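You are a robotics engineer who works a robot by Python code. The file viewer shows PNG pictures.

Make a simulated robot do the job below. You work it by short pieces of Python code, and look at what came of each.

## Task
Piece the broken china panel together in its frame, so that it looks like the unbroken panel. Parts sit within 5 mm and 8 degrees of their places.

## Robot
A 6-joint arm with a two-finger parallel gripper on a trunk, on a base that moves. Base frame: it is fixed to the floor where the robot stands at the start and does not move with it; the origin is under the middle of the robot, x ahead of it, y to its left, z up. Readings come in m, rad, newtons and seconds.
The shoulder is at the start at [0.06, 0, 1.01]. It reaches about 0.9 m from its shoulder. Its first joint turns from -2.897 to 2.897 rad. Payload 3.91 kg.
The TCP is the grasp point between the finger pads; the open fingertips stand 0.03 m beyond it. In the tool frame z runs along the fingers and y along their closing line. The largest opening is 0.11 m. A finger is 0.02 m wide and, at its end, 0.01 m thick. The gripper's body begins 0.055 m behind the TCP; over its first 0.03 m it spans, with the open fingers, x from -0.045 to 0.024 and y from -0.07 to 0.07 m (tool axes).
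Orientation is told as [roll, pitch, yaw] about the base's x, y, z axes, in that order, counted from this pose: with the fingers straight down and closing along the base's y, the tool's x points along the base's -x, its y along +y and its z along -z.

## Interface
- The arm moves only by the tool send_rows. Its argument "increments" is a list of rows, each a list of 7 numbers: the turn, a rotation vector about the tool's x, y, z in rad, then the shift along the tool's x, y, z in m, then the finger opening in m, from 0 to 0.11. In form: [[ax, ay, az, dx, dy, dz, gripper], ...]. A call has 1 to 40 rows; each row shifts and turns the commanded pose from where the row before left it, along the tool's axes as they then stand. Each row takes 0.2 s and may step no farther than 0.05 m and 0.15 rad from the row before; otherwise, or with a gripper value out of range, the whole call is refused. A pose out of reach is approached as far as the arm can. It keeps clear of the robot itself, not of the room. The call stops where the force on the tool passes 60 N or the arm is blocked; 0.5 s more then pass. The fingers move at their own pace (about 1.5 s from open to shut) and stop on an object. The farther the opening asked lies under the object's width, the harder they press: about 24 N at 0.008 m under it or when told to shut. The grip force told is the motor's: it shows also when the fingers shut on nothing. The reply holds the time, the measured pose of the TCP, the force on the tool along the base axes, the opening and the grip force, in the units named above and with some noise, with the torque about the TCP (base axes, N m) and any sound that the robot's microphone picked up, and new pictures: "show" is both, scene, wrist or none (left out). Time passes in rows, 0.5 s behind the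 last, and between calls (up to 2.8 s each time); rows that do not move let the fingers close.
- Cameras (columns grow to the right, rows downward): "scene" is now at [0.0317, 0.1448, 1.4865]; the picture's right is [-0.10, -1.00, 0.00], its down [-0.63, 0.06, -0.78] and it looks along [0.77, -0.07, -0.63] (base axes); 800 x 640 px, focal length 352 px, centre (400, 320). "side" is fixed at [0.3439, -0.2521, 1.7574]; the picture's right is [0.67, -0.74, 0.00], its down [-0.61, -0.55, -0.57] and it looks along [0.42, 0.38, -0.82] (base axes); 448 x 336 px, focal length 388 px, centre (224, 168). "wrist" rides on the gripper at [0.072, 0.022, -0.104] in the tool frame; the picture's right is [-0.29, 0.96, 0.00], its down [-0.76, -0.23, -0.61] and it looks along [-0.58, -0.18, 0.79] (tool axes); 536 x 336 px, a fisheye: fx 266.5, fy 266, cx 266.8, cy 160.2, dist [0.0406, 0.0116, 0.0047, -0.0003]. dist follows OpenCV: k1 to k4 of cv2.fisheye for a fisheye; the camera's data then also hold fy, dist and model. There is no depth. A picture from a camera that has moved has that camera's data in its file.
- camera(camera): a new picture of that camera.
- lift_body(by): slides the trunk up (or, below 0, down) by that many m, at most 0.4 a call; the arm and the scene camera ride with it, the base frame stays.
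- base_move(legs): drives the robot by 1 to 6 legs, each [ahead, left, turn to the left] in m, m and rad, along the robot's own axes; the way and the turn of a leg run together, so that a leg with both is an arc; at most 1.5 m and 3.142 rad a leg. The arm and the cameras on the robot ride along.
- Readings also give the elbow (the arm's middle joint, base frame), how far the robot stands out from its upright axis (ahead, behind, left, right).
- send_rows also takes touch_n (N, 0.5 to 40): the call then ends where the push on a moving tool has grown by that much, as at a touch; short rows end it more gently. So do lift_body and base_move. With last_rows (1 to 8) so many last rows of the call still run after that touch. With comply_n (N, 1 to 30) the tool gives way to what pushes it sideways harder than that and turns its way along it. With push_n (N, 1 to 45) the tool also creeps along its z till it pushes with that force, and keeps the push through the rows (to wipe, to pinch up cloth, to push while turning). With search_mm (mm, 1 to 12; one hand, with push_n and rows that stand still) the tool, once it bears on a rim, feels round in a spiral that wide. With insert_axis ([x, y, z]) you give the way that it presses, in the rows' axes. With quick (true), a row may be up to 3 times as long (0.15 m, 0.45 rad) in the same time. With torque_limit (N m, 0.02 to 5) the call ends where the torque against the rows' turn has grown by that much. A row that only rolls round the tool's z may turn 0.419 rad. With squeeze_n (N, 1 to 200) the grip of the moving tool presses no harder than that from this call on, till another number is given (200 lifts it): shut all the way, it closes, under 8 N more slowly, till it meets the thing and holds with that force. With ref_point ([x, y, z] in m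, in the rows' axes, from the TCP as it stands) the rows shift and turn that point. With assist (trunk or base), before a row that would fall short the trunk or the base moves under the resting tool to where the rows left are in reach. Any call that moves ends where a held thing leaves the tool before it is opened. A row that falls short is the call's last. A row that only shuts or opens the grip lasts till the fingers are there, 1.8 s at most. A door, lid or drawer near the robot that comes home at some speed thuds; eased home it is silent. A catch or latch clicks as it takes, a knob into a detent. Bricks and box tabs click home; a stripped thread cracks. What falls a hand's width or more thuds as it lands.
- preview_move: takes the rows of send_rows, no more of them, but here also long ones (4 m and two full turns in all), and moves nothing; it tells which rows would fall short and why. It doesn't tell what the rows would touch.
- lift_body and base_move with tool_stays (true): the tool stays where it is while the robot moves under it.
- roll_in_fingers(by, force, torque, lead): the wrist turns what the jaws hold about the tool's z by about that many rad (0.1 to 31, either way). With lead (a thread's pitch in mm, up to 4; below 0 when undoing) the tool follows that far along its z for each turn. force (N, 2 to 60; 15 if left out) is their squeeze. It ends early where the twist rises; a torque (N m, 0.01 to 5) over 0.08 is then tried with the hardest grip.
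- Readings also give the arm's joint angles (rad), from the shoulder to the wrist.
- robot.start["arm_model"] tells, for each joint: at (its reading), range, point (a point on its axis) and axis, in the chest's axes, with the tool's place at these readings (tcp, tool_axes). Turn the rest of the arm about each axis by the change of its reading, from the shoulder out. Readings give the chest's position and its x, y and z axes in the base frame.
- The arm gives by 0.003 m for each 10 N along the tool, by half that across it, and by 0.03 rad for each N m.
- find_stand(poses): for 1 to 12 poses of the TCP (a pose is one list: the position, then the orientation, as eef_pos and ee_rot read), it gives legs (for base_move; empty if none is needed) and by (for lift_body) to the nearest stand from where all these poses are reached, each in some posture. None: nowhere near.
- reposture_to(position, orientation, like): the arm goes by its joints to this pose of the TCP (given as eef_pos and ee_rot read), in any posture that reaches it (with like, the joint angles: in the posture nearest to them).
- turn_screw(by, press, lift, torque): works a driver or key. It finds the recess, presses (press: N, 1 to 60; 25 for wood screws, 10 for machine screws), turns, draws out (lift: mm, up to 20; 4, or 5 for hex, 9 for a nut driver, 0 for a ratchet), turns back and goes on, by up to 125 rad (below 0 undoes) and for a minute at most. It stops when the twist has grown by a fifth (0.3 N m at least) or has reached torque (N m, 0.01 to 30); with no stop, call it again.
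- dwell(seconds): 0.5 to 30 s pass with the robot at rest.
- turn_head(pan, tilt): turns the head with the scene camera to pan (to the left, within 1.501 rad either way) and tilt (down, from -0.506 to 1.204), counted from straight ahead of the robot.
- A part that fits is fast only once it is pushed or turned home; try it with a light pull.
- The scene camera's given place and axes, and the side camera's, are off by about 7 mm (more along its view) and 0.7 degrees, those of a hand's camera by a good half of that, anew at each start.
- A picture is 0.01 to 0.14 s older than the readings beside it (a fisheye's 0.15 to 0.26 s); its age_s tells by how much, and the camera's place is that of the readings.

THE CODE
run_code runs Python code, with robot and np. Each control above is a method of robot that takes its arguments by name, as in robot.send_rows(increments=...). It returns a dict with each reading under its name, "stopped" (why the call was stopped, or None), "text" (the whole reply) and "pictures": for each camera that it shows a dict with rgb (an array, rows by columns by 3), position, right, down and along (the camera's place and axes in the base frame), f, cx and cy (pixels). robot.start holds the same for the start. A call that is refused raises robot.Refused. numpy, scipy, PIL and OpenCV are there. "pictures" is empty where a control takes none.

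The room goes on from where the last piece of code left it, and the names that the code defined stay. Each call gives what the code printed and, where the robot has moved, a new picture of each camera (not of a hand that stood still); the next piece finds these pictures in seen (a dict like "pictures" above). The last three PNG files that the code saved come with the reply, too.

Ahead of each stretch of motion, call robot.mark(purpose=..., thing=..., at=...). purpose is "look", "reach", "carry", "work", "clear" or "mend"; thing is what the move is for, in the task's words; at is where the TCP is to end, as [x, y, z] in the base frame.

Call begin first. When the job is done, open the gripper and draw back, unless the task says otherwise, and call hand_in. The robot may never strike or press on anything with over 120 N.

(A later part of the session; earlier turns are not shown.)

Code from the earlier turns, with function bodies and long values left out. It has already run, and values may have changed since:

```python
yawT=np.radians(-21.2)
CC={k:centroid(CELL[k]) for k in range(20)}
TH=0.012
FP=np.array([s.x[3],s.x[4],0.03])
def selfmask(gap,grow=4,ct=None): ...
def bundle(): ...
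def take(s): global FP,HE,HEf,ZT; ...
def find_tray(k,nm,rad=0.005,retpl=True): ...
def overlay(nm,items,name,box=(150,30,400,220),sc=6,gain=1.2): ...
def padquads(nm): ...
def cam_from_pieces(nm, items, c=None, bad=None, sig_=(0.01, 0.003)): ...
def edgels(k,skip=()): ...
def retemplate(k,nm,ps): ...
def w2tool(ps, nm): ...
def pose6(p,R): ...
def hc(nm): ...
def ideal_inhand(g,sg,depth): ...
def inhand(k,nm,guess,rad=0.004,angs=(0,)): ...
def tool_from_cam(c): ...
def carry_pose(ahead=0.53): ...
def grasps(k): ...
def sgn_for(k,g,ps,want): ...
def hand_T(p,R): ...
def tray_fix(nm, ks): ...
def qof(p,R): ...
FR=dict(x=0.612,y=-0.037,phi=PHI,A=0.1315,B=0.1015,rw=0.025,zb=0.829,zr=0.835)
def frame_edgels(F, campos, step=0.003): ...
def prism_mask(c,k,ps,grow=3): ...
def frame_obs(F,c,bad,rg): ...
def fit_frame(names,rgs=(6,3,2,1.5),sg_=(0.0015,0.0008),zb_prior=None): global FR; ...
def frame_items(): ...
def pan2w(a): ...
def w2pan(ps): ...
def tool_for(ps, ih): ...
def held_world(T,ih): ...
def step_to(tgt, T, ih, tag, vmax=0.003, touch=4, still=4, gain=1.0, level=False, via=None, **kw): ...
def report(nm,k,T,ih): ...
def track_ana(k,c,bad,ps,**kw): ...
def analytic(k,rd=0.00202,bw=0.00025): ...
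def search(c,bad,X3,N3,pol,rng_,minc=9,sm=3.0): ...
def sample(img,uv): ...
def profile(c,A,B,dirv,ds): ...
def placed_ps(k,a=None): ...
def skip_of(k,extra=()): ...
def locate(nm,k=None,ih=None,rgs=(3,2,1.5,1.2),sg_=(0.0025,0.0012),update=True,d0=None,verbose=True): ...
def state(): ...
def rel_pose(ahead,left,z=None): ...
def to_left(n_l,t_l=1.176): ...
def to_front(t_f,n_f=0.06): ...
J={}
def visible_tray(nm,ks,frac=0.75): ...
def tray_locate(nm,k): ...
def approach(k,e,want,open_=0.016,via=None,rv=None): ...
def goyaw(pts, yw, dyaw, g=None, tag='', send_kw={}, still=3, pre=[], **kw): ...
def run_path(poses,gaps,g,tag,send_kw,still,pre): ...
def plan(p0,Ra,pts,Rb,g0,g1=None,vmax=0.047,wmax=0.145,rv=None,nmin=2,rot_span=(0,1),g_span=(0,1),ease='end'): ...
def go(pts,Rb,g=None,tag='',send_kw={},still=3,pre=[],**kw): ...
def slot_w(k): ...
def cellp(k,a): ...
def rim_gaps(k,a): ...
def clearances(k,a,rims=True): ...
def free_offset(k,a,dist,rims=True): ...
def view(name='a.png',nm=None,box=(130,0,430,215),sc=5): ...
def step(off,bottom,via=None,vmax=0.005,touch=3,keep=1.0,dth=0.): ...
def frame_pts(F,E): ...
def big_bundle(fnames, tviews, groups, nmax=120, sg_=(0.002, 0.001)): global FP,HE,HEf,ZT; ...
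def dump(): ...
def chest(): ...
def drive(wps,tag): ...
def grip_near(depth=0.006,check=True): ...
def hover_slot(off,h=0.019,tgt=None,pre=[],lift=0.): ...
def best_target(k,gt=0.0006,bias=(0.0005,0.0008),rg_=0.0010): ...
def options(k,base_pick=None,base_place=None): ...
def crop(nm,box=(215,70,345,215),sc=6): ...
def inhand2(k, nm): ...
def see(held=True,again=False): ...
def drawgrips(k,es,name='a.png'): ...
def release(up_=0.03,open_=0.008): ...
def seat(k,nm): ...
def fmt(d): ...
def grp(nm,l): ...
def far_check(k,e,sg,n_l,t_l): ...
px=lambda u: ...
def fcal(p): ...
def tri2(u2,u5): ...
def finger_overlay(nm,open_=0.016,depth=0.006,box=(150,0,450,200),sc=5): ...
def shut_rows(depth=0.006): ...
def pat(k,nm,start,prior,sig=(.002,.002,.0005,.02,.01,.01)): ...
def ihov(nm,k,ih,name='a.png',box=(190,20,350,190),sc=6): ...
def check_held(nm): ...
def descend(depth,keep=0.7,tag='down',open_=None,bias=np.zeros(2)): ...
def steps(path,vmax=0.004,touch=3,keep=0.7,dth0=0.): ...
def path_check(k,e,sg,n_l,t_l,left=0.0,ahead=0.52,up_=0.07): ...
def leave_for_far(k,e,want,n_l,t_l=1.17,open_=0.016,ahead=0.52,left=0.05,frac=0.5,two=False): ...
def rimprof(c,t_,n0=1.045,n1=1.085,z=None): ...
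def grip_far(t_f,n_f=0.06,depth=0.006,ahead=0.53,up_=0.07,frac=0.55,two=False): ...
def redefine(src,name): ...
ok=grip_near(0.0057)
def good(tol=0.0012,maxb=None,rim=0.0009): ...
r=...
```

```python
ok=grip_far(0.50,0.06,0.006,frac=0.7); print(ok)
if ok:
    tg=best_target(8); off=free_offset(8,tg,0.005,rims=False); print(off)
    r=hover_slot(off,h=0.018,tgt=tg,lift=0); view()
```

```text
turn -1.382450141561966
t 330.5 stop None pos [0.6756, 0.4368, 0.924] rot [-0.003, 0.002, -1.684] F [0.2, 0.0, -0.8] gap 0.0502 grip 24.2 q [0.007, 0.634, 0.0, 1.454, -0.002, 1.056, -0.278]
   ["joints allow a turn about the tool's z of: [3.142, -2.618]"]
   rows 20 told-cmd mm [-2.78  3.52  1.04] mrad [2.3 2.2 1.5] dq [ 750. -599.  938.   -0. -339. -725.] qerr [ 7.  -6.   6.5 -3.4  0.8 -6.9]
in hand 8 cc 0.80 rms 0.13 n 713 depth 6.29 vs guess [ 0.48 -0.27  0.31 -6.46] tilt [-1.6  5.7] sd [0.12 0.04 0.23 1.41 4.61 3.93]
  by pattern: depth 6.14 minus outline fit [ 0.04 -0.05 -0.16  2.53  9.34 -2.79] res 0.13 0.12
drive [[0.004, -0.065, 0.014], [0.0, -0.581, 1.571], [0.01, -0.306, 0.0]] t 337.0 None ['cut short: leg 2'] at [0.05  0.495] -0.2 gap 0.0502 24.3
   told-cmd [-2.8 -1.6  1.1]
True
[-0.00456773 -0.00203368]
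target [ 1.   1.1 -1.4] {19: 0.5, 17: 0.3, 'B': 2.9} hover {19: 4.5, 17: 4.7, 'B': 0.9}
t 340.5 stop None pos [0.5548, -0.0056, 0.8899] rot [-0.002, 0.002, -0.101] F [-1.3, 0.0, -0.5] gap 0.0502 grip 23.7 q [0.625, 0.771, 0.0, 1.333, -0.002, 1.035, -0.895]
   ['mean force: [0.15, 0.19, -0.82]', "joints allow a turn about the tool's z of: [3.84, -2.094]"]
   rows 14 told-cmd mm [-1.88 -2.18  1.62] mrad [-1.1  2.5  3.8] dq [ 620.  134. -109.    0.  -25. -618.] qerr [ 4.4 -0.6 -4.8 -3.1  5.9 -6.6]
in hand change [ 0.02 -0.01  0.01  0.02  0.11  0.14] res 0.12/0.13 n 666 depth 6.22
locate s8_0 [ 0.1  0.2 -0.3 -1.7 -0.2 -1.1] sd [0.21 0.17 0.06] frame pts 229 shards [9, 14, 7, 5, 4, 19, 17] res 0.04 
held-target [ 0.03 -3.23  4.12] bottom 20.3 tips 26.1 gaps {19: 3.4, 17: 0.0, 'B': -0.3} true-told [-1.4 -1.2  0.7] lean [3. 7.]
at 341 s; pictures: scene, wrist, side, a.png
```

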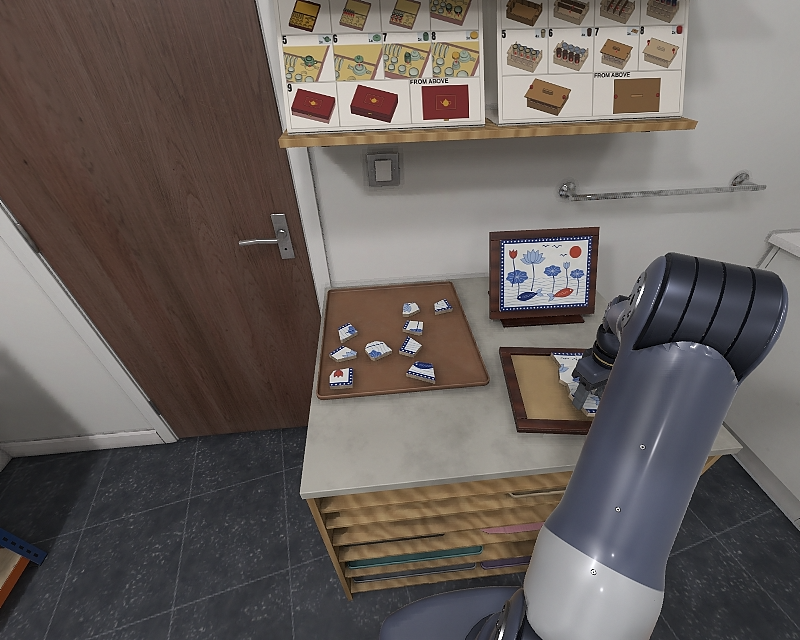

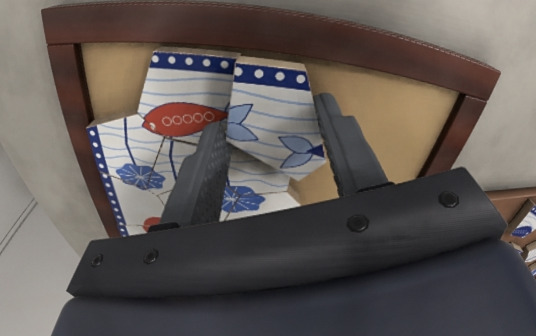

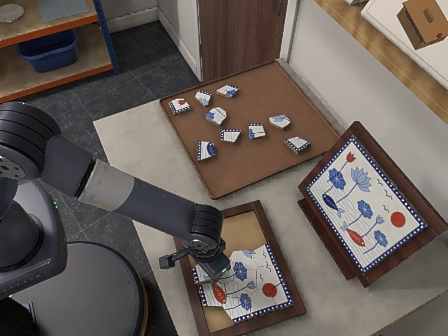

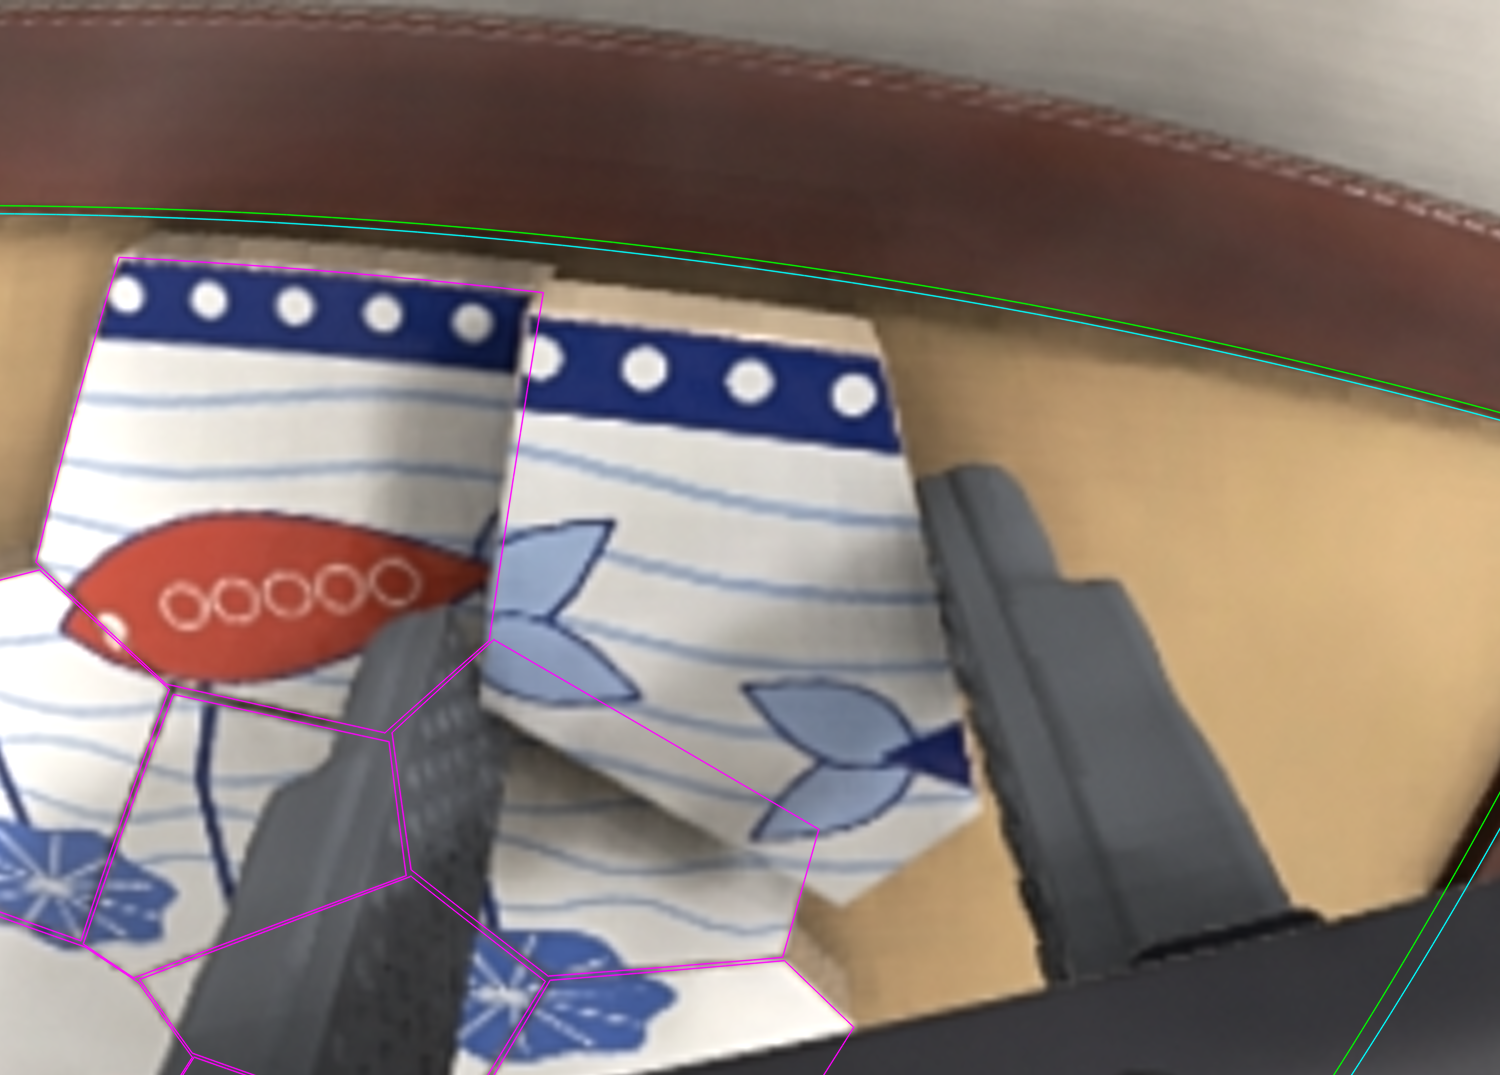

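```python
J['tgt']=best_target(8)+np.array([-0.0004,-0.0001,0]); print(fmt(clearances(8,J['tgt'])))
r=steps([((-4.2,-2.0),17),((-3.8,-1.8),7.8),((-0.3,-0.2),8.2)])
if good(): r=release(); view(); dump()
```

```text
{19: 0.8, 17: 0.7, 'B': 2.8}
step mm [  2.26  -1.5  -11.65] mrad -3.0
t 342.7 stop None pos [0.5571, -0.0077, 0.8769] rot [-0.002, 0.002, -0.101] F [-0.3, 0.4, -0.4] gap 0.0502 grip 23.7 q [0.623, 0.796, 0.0, 1.33, -0.002, 1.016, -0.894]
   ['mean force: [0.16, 0.09, -0.77]', "joints allow a turn about the tool's z of: [3.84, -2.094]"]
   rows 10 told-cmd mm [-2.53 -3.61  2.39] mrad [-1.   2.3  6.4] dq [ -2.  25.  -3.  -0. -22.   5.] qerr [  7.   -0.2  -8.5  -2.9   9.1 -11.9]
in hand change [ 0.02 -0.01  0.01 -0.03  0.04  0.13] res 0.12/0.13 n 661 depth 6.22
locate s8_1 [ 0.5  0.4 -0.7  0.8 -0.3 -1.2] sd [0.19 0.16 0.06] frame pts 215 shards [9, 14, 7, 5, 19, 17] res 0.04 
held-target [-0.31 -0.75  4.14] bottom 9.4 tips 15.2 gaps {19: 1.8, 17: 0.9, 'B': 2.1} true-told [-0.6  1.2  0.7] lean [3. 7.]
at 343 s; pictures: scene, wrist, side
```

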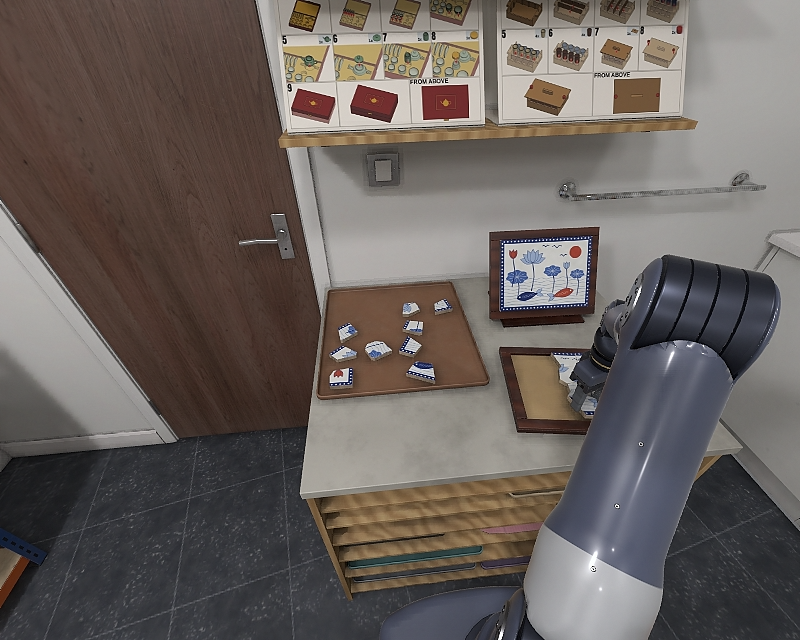

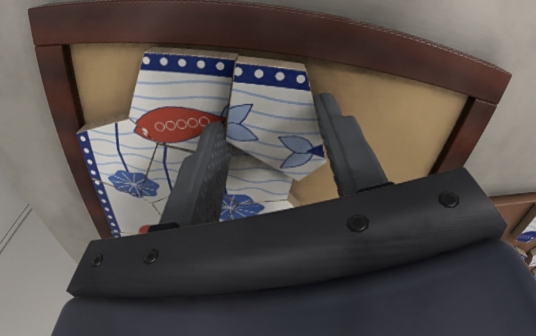

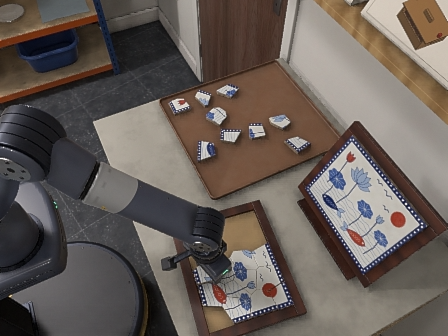

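```python
r=release(); view(); dump()
options(18,(0.72,1.14,-np.pi/2),(0.06,0.45,0))
for nl,tl,ah in ((0.72,1.14,0.60),(0.70,1.135,0.60),(0.74,1.15,0.62)): path_check(18,0,1,nl,tl,ahead=ah,up_=0.06)
```

```text
t 344.7 stop None pos [0.5571, -0.008, 0.9079] rot [0.0, 0.002, -0.109] F [0.4, -0.2, -0.4] gap 0.059 grip 0.2 q [0.623, 0.75, 0.0, 1.307, -0.002, 1.086, -0.888]
   ['mean force: [-0.06, 0.39, 0.07]', "joints allow a turn about the tool's z of: [3.84, -2.094]"]
   rows 8 told-cmd mm [-3.98 -4.02  1.9 ] mrad [-0.7  2.  -0. ] dq [ -0. -48. -21.   0.  69.  -0.] qerr [10.1  0.1 -6.9 -2.3  7.3 -8.9]
locate r8 [ 0.5  1.5 -1.3  1.2  0.6 -0.6] sd [0.25 0.2  0.07] frame pts 229 shards [3, 9, 14, 7, 5, 4, 19, 17, 8] res 0.05  8 moved [0.3, -0.2, -3.7] (sd 0.11 n 220)
seat: height 0.01 tilt [-3.  6.] sd [0.3 6.6 4.7] res 0.12 n 749
seat: height 0.11 tilt [-4.  9.] sd [0.4 7.8 7. ] res 0.12 n 685
gaps {19: 1.6, 17: 0.8, 'B': 1.8}
laid: {3: [1.7, 1.0, 2.3], 9: [-0.2, 1.0, -6.7], 14: [-0.1, 0.9, -6.2], 16: [0.3, 0.4, 0.6], 7: [0.6, 1.5, -9.7], 15: [0.5, -0.4, -5.0], 5: [0.7, 0.7, -5.3], 4: [0.9, 0.0, 7.3], 19: [1.1, 0.5, 5.2], 17: [0.8, 1.2, -13.7], 8: [0.6, -0.0, -1.0]}
18 e0 w 54.3 com -13.4 room (np.float64(26.6), 13) over [[17], []]
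     sg +1 pick   -7 q7 -1.15 err 0.0000 | place  -28 q7 -0.29 err 0.0000  turn 0.86
     sg -1 pick  173 q7  1.99 err 0.0000 | place  152 q7 -3.00 err 0.2553  turn -5.00
18 e3 w 51.7 com 15.5 room (np.float64(66.5), 13) over [[14], []]
     sg +1 pick  -60 q7 -0.22 err 0.0000 | place  -80 q7  0.62 err 0.0000  turn 0.83
     sg -1 pick  120 q7  2.93 err 0.0000 | place  100 q7 -2.52 err 0.0000  turn -5.45
18 e2 w 57.5 com 22.6 room (np.float64(24.7), 13) over [[], [17]]
     sg +1 pick -168 q7  1.65 err 0.0000 | place  171 q7 -3.00 err 0.4114  turn -4.65
     sg -1 pick   12 q7 -1.50 err 0.0000 | place   -9 q7 -0.63 err 0.0000  turn 0.87
18 e1 w 54.6 com -24.0 room (np.float64(84.4), 13) over [[], [14]]
     sg +1 pick  102 q7  3.00 err 0.2190 | place   81 q7 -2.21 err 0.0000  turn -5.21
     sg -1 pick  -78 q7  0.11 err 0.0133 | place  -99 q7  0.93 err 0.0000  turn 0.82
18 (0.72, 1.14, 0.6) in max err 0.0000 min shelf 0.131 (start 0.162) max reach 0.679 elbow z max 1.285
18 (0.72, 1.14, 0.6) out max err 0.0000 min shelf 0.130 (start 0.182) max reach 0.678 elbow z max 1.283
18 (0.7, 1.135, 0.6) in max err 0.0000 min shelf 0.141 (start 0.182) max reach 0.680 elbow z max 1.285
18 (0.7, 1.135, 0.6) out max err 0.0000 min shelf 0.143 (start 0.188) max reach 0.679 elbow z max 1.283
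18 (0.74, 1.15, 0.62) in max err 0.0000 min shelf 0.125 (start 0.144) max reach 0.683 elbow z max 1.272
18 (0.74, 1.15, 0.62) out max err 0.0000 min shelf 0.125 (start 0.187) max reach 0.682 elbow z max 1.271
at 345 s; pictures: scene, wrist, side, a.png
```

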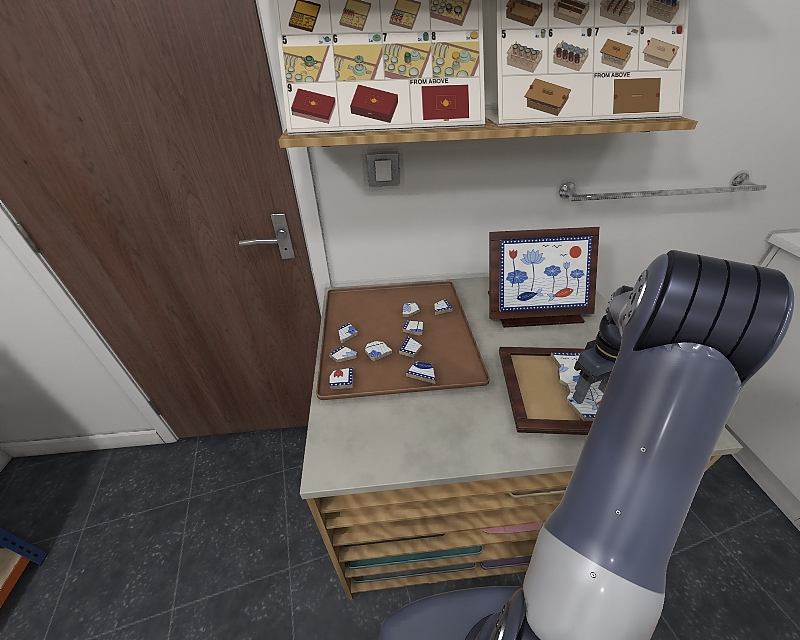

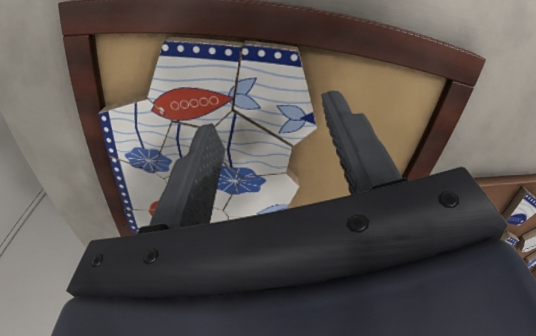

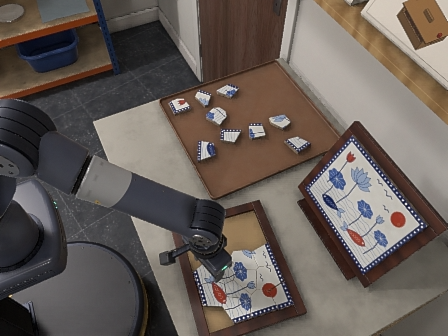

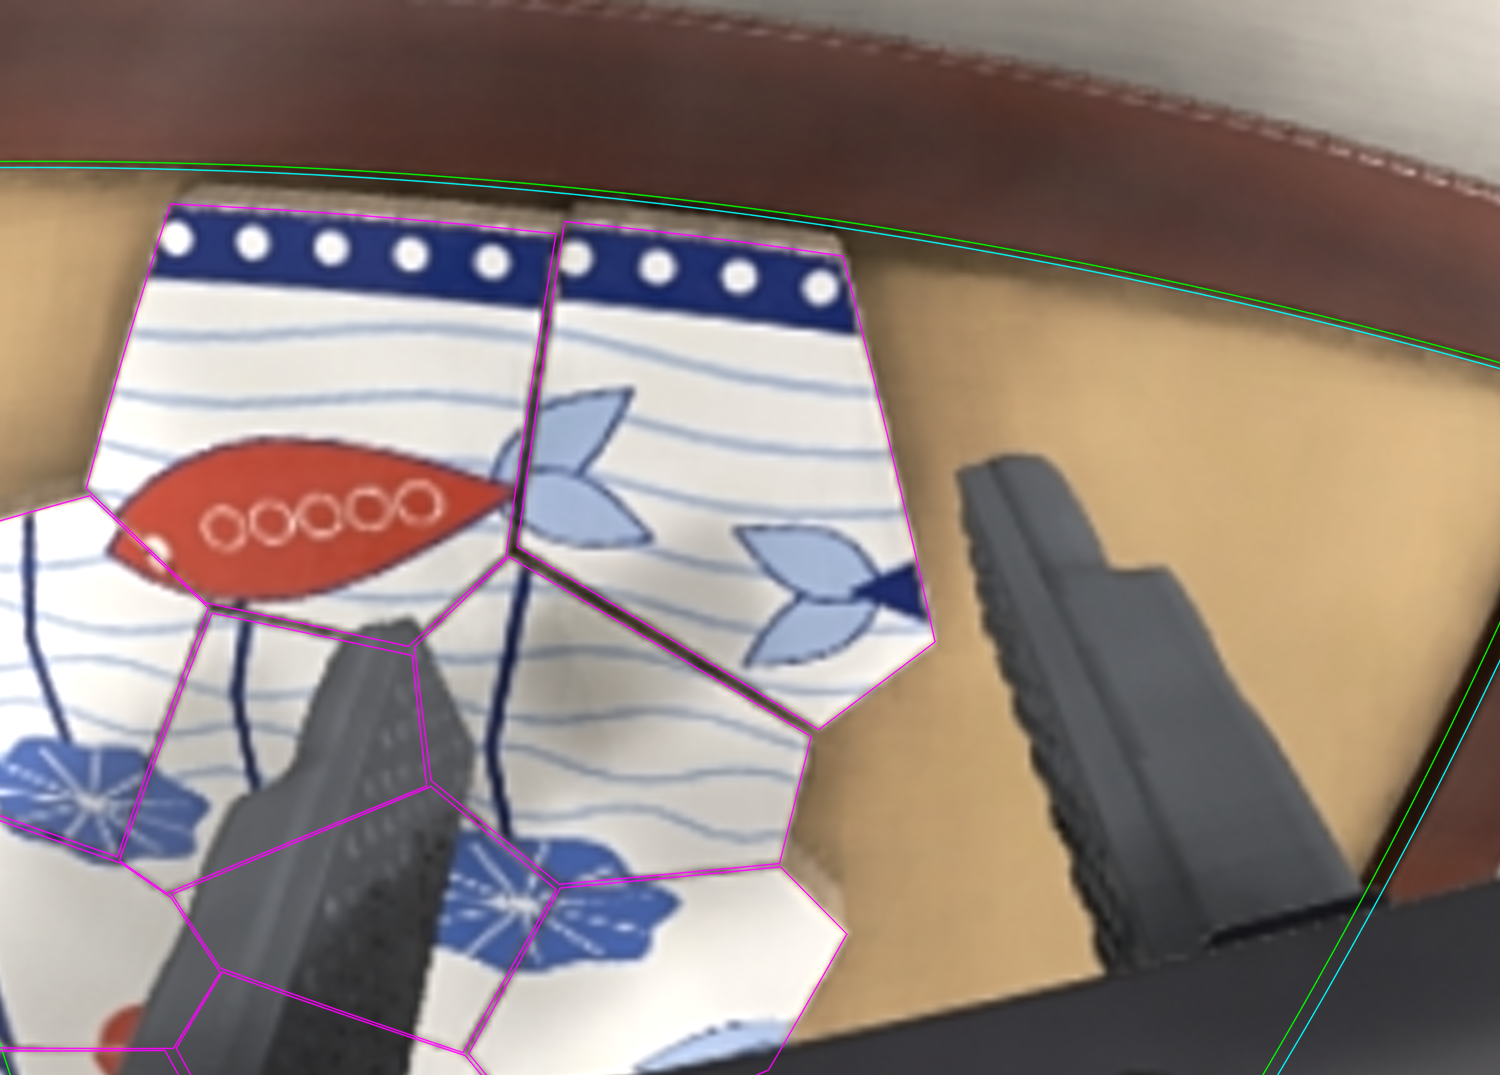

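```python
r=leave_for_far(18,0,yawT+np.radians(-7),0.71,1.132,ahead=0.60,left=0.0,frac=0.7,two=True)
if not r['stopped'] and J.get('k')==18:
    r=descend(0.0063,keep=0.7)
```

```text
t 348.2 stop None pos [0.7805, 0.2211, 0.9229] rot [0.0, 0.005, 0.718] F [1.0, -0.3, -0.2] gap 0.0704 grip 0.1 q [0.005, 0.796, 0.0, 1.169, -0.002, 1.178, -1.096]
   ["joints allow a turn about the tool's z of: [4.014, -1.92]"]
   rows 12 told-cmd mm [-2.13 -2.46  0.92] mrad [0.1 3.  1.2] dq [-617.   52. -153.    0.  101. -208.] qerr [ 5.3 -2.5  1.3 -1.1  3.9 -6.1]
drive [[-0.001, 0.312, 0.004], [0.0, 0.581, -1.571]] t 354.0 None ['cut short: leg 2'] at [0.418 1.159] -90.2 gap 0.0704 0.1
   told-cmd [-5.1  4.9 -0.1]
drive [[0.026, 0.292, 0.004]] t 356.4 None [] at [0.72  1.131] -90.3 gap 0.0704 0.1
   told-cmd [-4.2  3.5  1.2]
path: max err 0.0000 min shelf 0.127
q [-0.3   1.25  0.    0.44 -0.    1.45 -1.14] ik 0.0000 shelf 0.163 finger room (np.float64(26.6), 13) reach 0.670
t 358.8 stop None pos [1.0081, 0.0775, 0.8782] rot [-0.002, 0.002, -0.499] F [0.9, -0.1, 0.3] gap 0.0704 grip 0.2 q [-0.298, 1.234, 0.0, 0.469, -0.002, 1.435, -1.147]
   ['mean force: [-0.27, -0.05, -0.07]', "joints allow a turn about the tool's z of: [4.014, -1.745]"]
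   rows 12 told-cmd mm [-2.86  3.32 -1.7 ] mrad [-0.3  1.9 -3.1] dq [-303.  444. -718.    0.  274.  -56.] qerr [  4.1 -12.6  30.6  -1.9 -18.4  -0.7]
tray h18 [13, 18] cc 0.98 [-4.   1.9  0.9 -0.7 -1.1  0.4] res 0.08
shard vs map [ 0.09 -0.1  -0.18 -3.59  0.52  1.32] res 0.10
step [  2.64  -2.18 -16.6 ] -1.9
t 360.8 stop None pos [1.0103, 0.0753, 0.8623] rot [-0.002, 0.002, -0.499] F [-0.5, -0.5, -0.2] gap 0.0704 grip 0.0 q [-0.302, 1.258, 0.0, 0.471, -0.002, 1.41, -1.143]
   ['mean force: [-0.14, 0.05, -0.47]', "joints allow a turn about the tool's z of: [4.014, -1.745]"]
   rows 9 told-cmd mm [-3.28  4.01 -1.44] mrad [-0.8  3.3 -2.1] dq [ -4.  26.  -3.   0. -23.   6.] qerr [  4.4 -16.2  37.3  -3.2 -22.1  -1.7]
tray g18 [13, 18] cc 0.99 [-3.6  3.7  0.8 -0.8 -0.7  0.4] res 0.07
in hand 18 cc 0.99 rms 0.08 n 554 depth 6.18 vs guess [ 1.68 -1.   -0.12 -1.45] tilt [-0.9  3.5] sd [0.09 0.03 0.13 1.07 2.89 2.24]
at 361 s; pictures: scene, wrist, side
```

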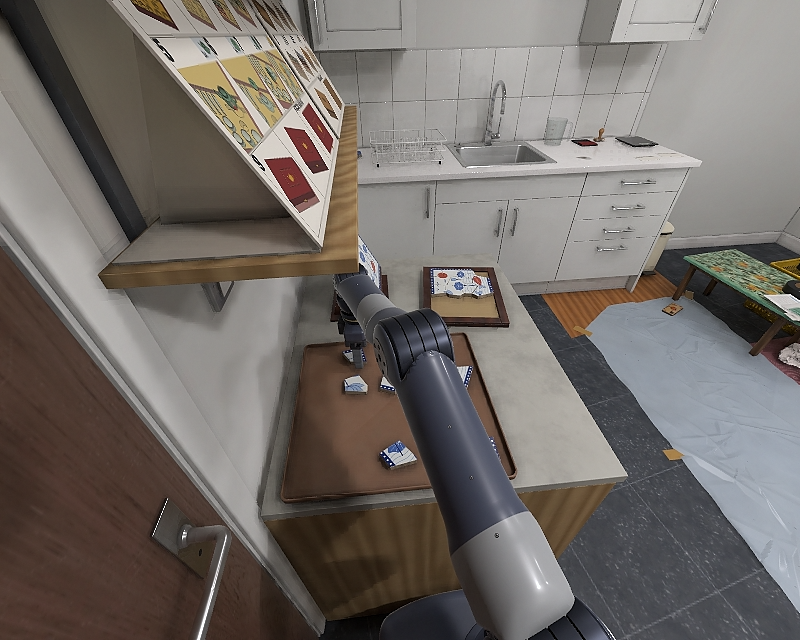

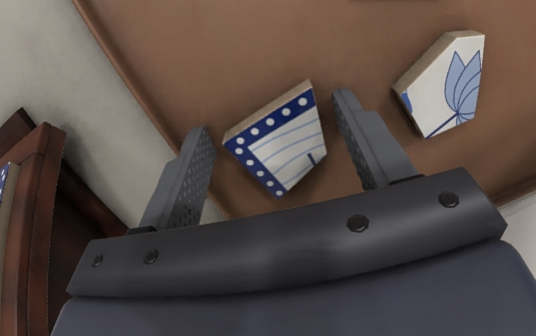

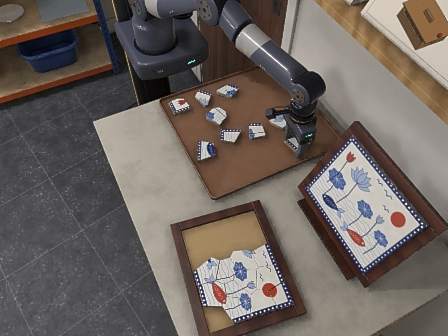

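```python
ok=grip_far(0.55,0.07,0.0063,ahead=0.60,up_=0.06,frac=0.6); print(ok)
if ok:
    tg=best_target(18); off=free_offset(18,tg,0.004,rims=False); print(off, np.round((tg-np.r_[CC[18],0])*1000,1), fmt(clearances(18,tg)))
```

```text
turn -66.50024903631665
t 365.0 stop None pos [0.8579, 0.2383, 0.9227] rot [0.0, 0.0, -1.661] F [0.2, -0.6, -0.7] gap 0.0536 grip 23.9 q [0.009, 0.801, 0.0, 1.164, 0.0, 1.176, -0.293]
   ["joints allow a turn about the tool's z of: [3.316, -2.618]"]
   rows 16 told-cmd mm [-3.76  4.93  0.16] mrad [ 0.9 -0.4 -2.1] dq [ 307. -467.  716.   -0. -250.  854.] qerr [ 9.9 -7.7 13.3  0.  -4.7 -7.8]
in hand 18 cc 0.90 rms 0.11 n 529 depth 5.75 vs guess [  0.5   -0.43  -0.43 -11.37] tilt [-5.5  3.7] sd [0.13 0.04 0.2  1.15 3.11 2.71]
  by pattern: depth 5.96 minus outline fit [-0.13  0.04  0.21  1.11  3.32 -0.12] res 0.10 0.09
drive [[-0.045, -0.3, 0.005], [0.0, -0.581, 1.571], [0.02, -0.256, 0.0]] t 372.3 None ['cut short: leg 2'] at [0.086 0.57 ] -0.6 gap 0.0536 24.0
   told-cmd [-3.5 -3.5 -2.3]
True
[ 0.00267652 -0.00297258] [ 0.6  1.7 -3.2] {14: 0.5, 17: 0.5, 'B': 3.6, 'R': 1.3}
at 372 s; pictures: scene, wrist, side
```

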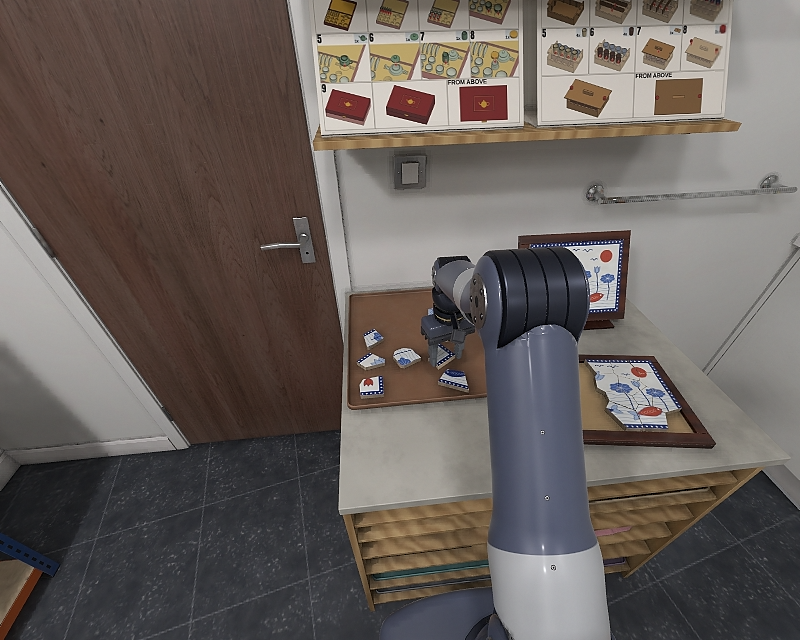

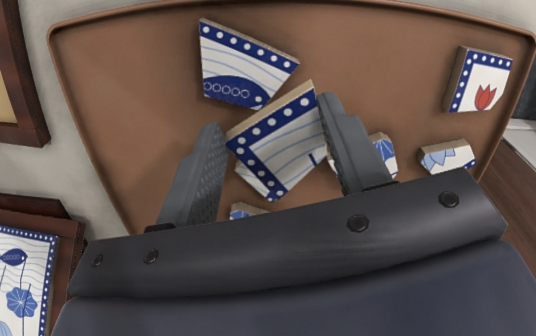

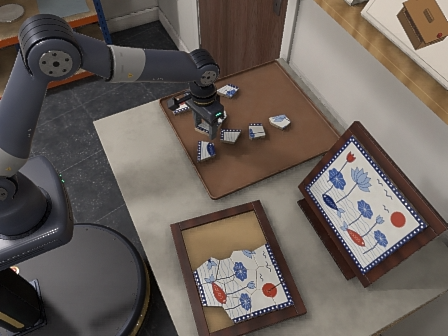

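```python
tg=np.r_[CC[18],0]+np.array([0.45,1.1,-5])/1000; print(fmt(clearances(18,tg)))
r=hover_slot(np.array([0.0025,-0.0025]),h=0.018,tgt=tg,lift=0); view()
```

```text
{14: 1.1, 17: 0.6, 'B': 2.9, 'R': 1.4}
target [ 0.5  1.1 -5. ] {14: 1.1, 17: 0.6, 'B': 2.9, 'R': 1.4} hover {14: 4.3, 17: 3.8, 'B': 0.4, 'R': -1.1}
t 377.3 stop None pos [0.4755, -0.086, 0.8853] rot [0.001, 0.005, -0.855] F [-0.2, -0.3, -0.4] gap 0.0536 grip 24.2 q [0.955, 0.953, 0.0, 1.0, -0.002, 1.19, -0.478]
   ['mean force: [0.04, 0.11, -0.66]', "joints allow a turn about the tool's z of: [3.491, -2.443]"]
   rows 21 told-cmd mm [-3.28 -2.97 -0.6 ] mrad [ 2.4  1.  -3.8] dq [ 952.  138. -137.    0.   -1. -194.] qerr [  6.6   7.7 -12.9  -0.4   7.8  -2.6]
in hand change [-0.02  0.01  0.05  0.96  2.13 -0.07] res 0.09/0.10 n 441 depth 5.91
locate s18_0 [ 0.4  0.   0.2 -1.8 -0.8  0.2] sd [0.2  0.25 0.24] frame pts 41 shards [14, 7, 15, 5, 4, 19, 17, 8] res 0.05 
held-target [ 7.87 -5.49 -3.02] bottom 16.8 tips 22.9 gaps {14: 8.8, 17: 9.8, 'B': -2.7, 'R': -6.6} true-told [-1.9 -0.2 -0.7] lean [4. 5.]
at 377 s; pictures: scene, wrist, side, a.png
```

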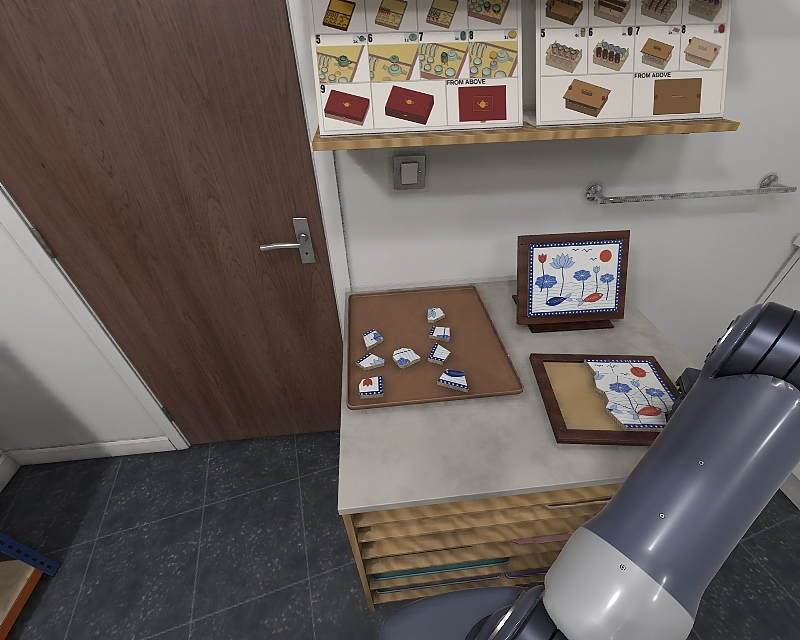

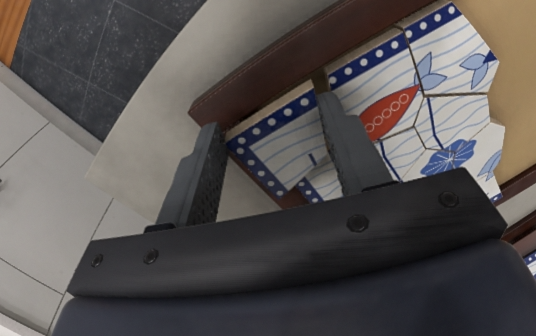

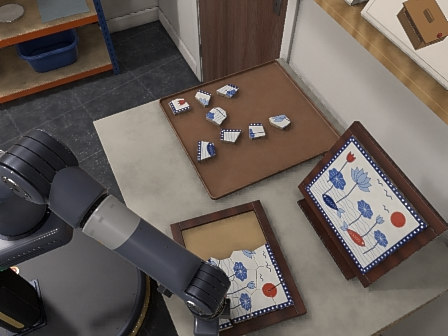

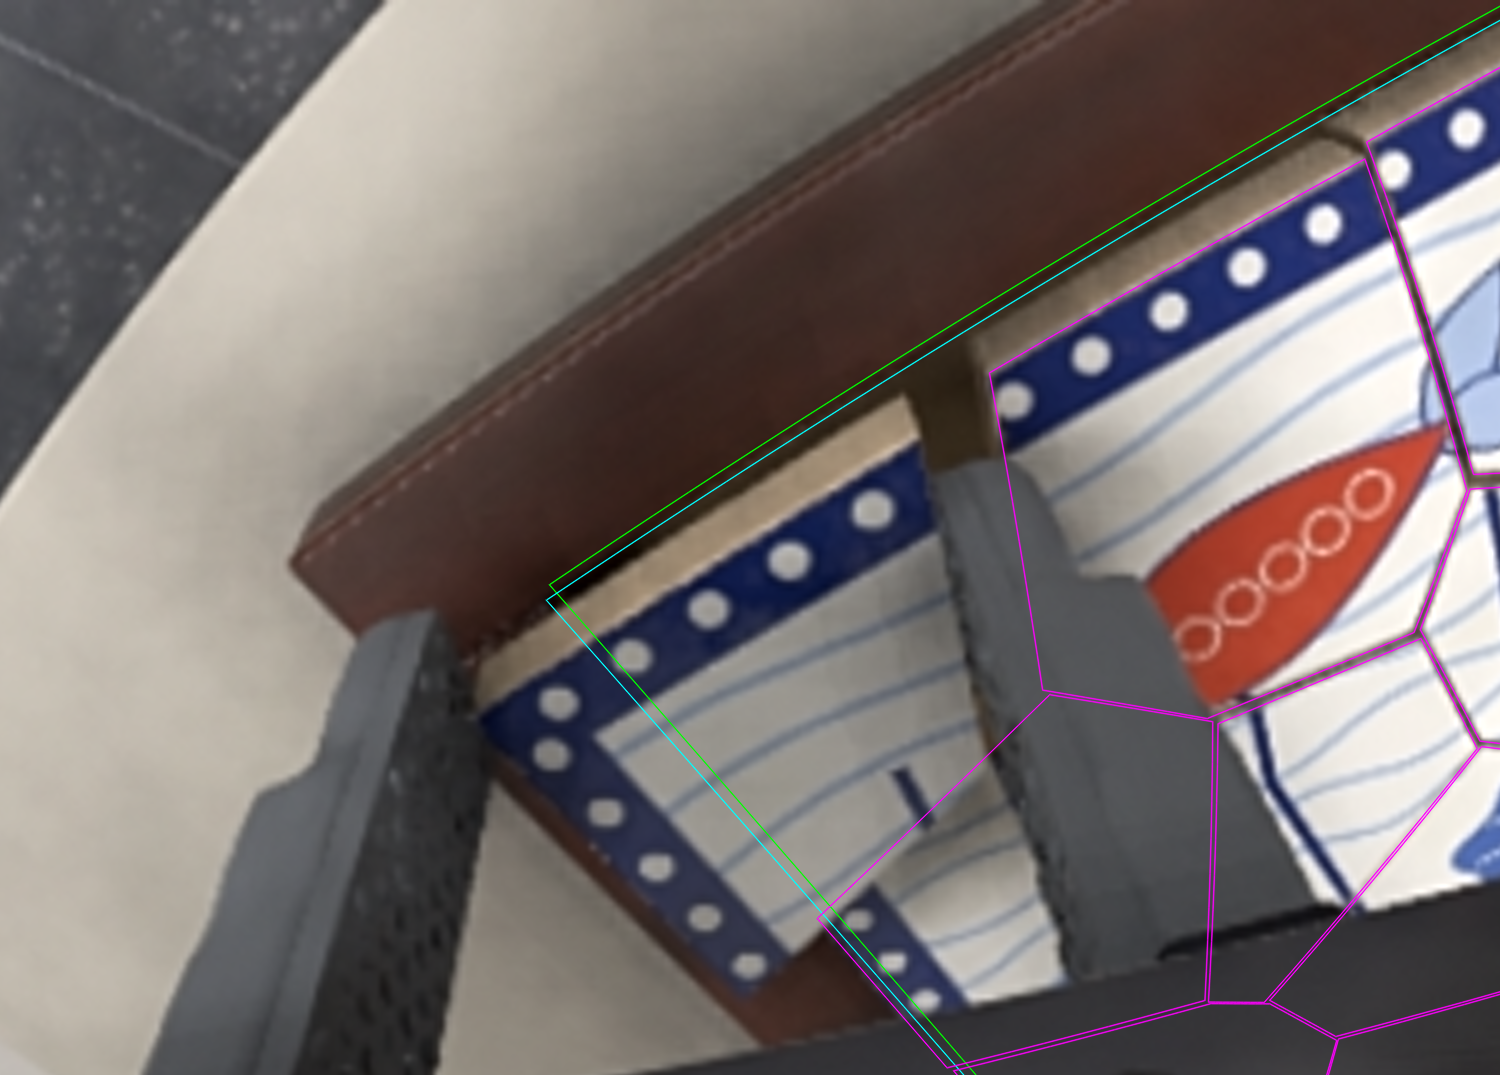

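```python
r=steps([((4,-3),10),((3,-2.4),8.0),((0.5,-0.5),7.9)],keep=0.7)
if good(tol=0.0012,rim=0.001): r=release(); view(); dump()
```

```text
step mm [ 6.99  2.96 -9.04] mrad 1.9
t 379.3 stop None pos [0.4836, -0.0852, 0.8773] rot [0.002, 0.005, -0.855] F [-0.1, 0.5, -0.8] gap 0.0536 grip 23.5 q [0.942, 0.967, 0.0, 1.004, 0.0, 1.175, -0.466]
   ['mean force: [0.13, -0.24, -0.38]', "joints allow a turn about the tool's z of: [3.491, -2.443]"]
   rows 9 told-cmd mm [-3.42 -3.44 -1.56] mrad [ 5.9  2.9 -7.9] dq [-13.  10.  12.  -0. -21.  11.] qerr [  6.8  12.  -18.2  -1.5  12.6   1.7]
in hand change [-0.02  0.02  0.05  1.07  2.04 -0.13] res 0.09/0.10 n 449 depth 5.90
locate s18_1 [-2.7  1.5 -1.2 -0.9  0.2 -0.2] sd [0.19 0.25 0.17] frame pts 68 shards [14, 7, 15, 5, 4, 19, 17, 8] res 0.04 
held-target [ 1.92  0.55 -3.14] bottom 7.8 tips 14.0 gaps {14: 1.2, 17: 2.2, 'B': 3.3, 'R': -0.6} true-told [-0.6 -0.6  0.4] lean [5. 5.]
at 379 s; pictures: scene, wrist, side
```

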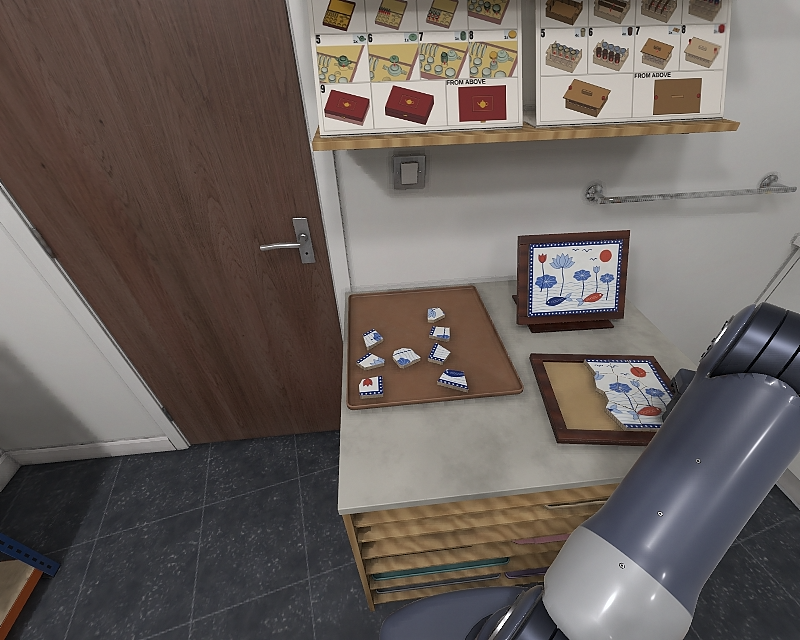

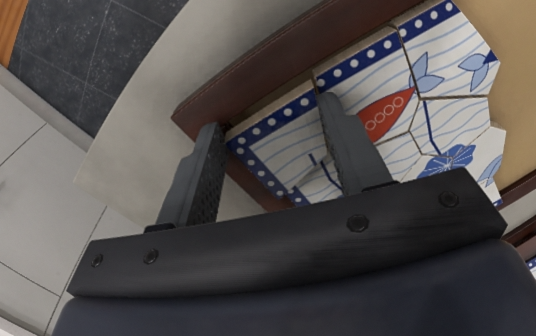

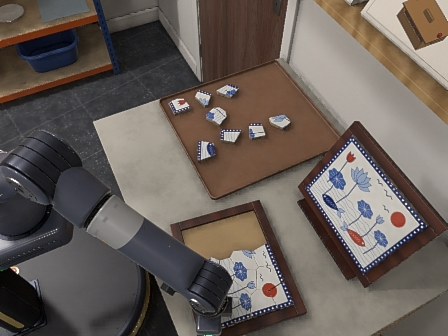

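```python
r=steps([((-0.2,-0.2),7.9)],keep=1.0,vmax=0.002)
if good(tol=0.0012,rim=0.001): r=release(); view(); dump()
```

```text
step mm [0.38 2.18 0.06] mrad 3.1
t 380.7 stop None pos [0.483, -0.0832, 0.8769] rot [0.001, 0.007, -0.846] F [0.3, -0.2, -0.6] gap 0.0536 grip 23.8 q [0.941, 0.963, 0.0, 1.012, -0.002, 1.171, -0.473]
   ['mean force: [-0.14, -0.26, -0.9]', "joints allow a turn about the tool's z of: [3.491, -2.443]"]
   rows 6 told-cmd mm [-3.88 -4.09 -0.75] mrad [ 4.8  3.2 -0.3] dq [-2. -5. 10. -0. -5. -2.] qerr [  7.7  11.6 -20.1  -2.   13.9  -6.6]
in hand change [-0.02  0.01  0.04  0.91  1.66  0.33] res 0.09/0.09 n 450 depth 5.90
locate s18_2 [-0.7  0.6  0.8 -0.5 -0.2  0.1] sd [0.18 0.23 0.17] frame pts 68 shards [14, 7, 15, 5, 4, 19, 17, 8] res 0.04 
held-target [ 0.01 -0.32  5.34] bottom 8.1 tips 14.2 gaps {14: 1.3, 17: 0.6, 'B': 2.6, 'R': 1.5} true-told [-0.3 -0.1 -0.2] lean [6. 6.]
t 382.7 stop None pos [0.4857, -0.0841, 0.9073] rot [0.006, -0.003, -0.847] F [0.4, 0.3, -0.4] gap 0.0622 grip 0.1 q [0.942, 0.923, 0.0, 0.988, 0.005, 1.23, -0.476]
   ['mean force: [0.02, 0.12, -0.22]', "joints allow a turn about the tool's z of: [3.491, -2.443]"]
   rows 8 told-cmd mm [-2.78 -5.25 -0.31] mrad [ 2.6 -6.  -1. ] dq [ -0. -40. -23.   0.  63.  -0.] qerr [  9.3  12.7 -22.9   6.8  11.3 -10.6]
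locate r18 [-1.3 -0.3 -0.6 -0.2 -0.6 -0.2] sd [0.22 0.3  0.17] frame pts 98 shards [9, 14, 15, 5, 4, 19, 17, 8, 18] res 0.05  18 moved [-0.5, 0.1, -12.9] (sd 0.14 n 220)
seat: height 0.03 tilt [ 5. -0.] sd [0.4 5.1 6.1] res 0.11 n 485
seat: height 0.03 tilt [ 5. -0.] sd [0.4 5.1 6.1] res 0.11 n 485
gaps {14: 1.1, 17: 0.4, 'B': 2.5, 'R': 1.7}
laid: {3: [1.7, 1.0, 2.3], 9: [-0.2, 1.0, -6.4], 14: [-0.1, 0.8, -8.3], 16: [0.3, 0.4, 0.6], 7: [0.6, 1.4, -9.1], 15: [0.6, -0.2, -0.6], 5: [0.6, 0.7, -5.8], 4: [0.8, 0.2, 2.7], 19: [1.0, 0.6, 6.0], 17: [0.7, 1.2, -12.2], 8: [0.5, 0.0, -1.9], 18: [-0.1, 0.9, -12.5]}
at 383 s; pictures: scene, wrist, side, a.png
```

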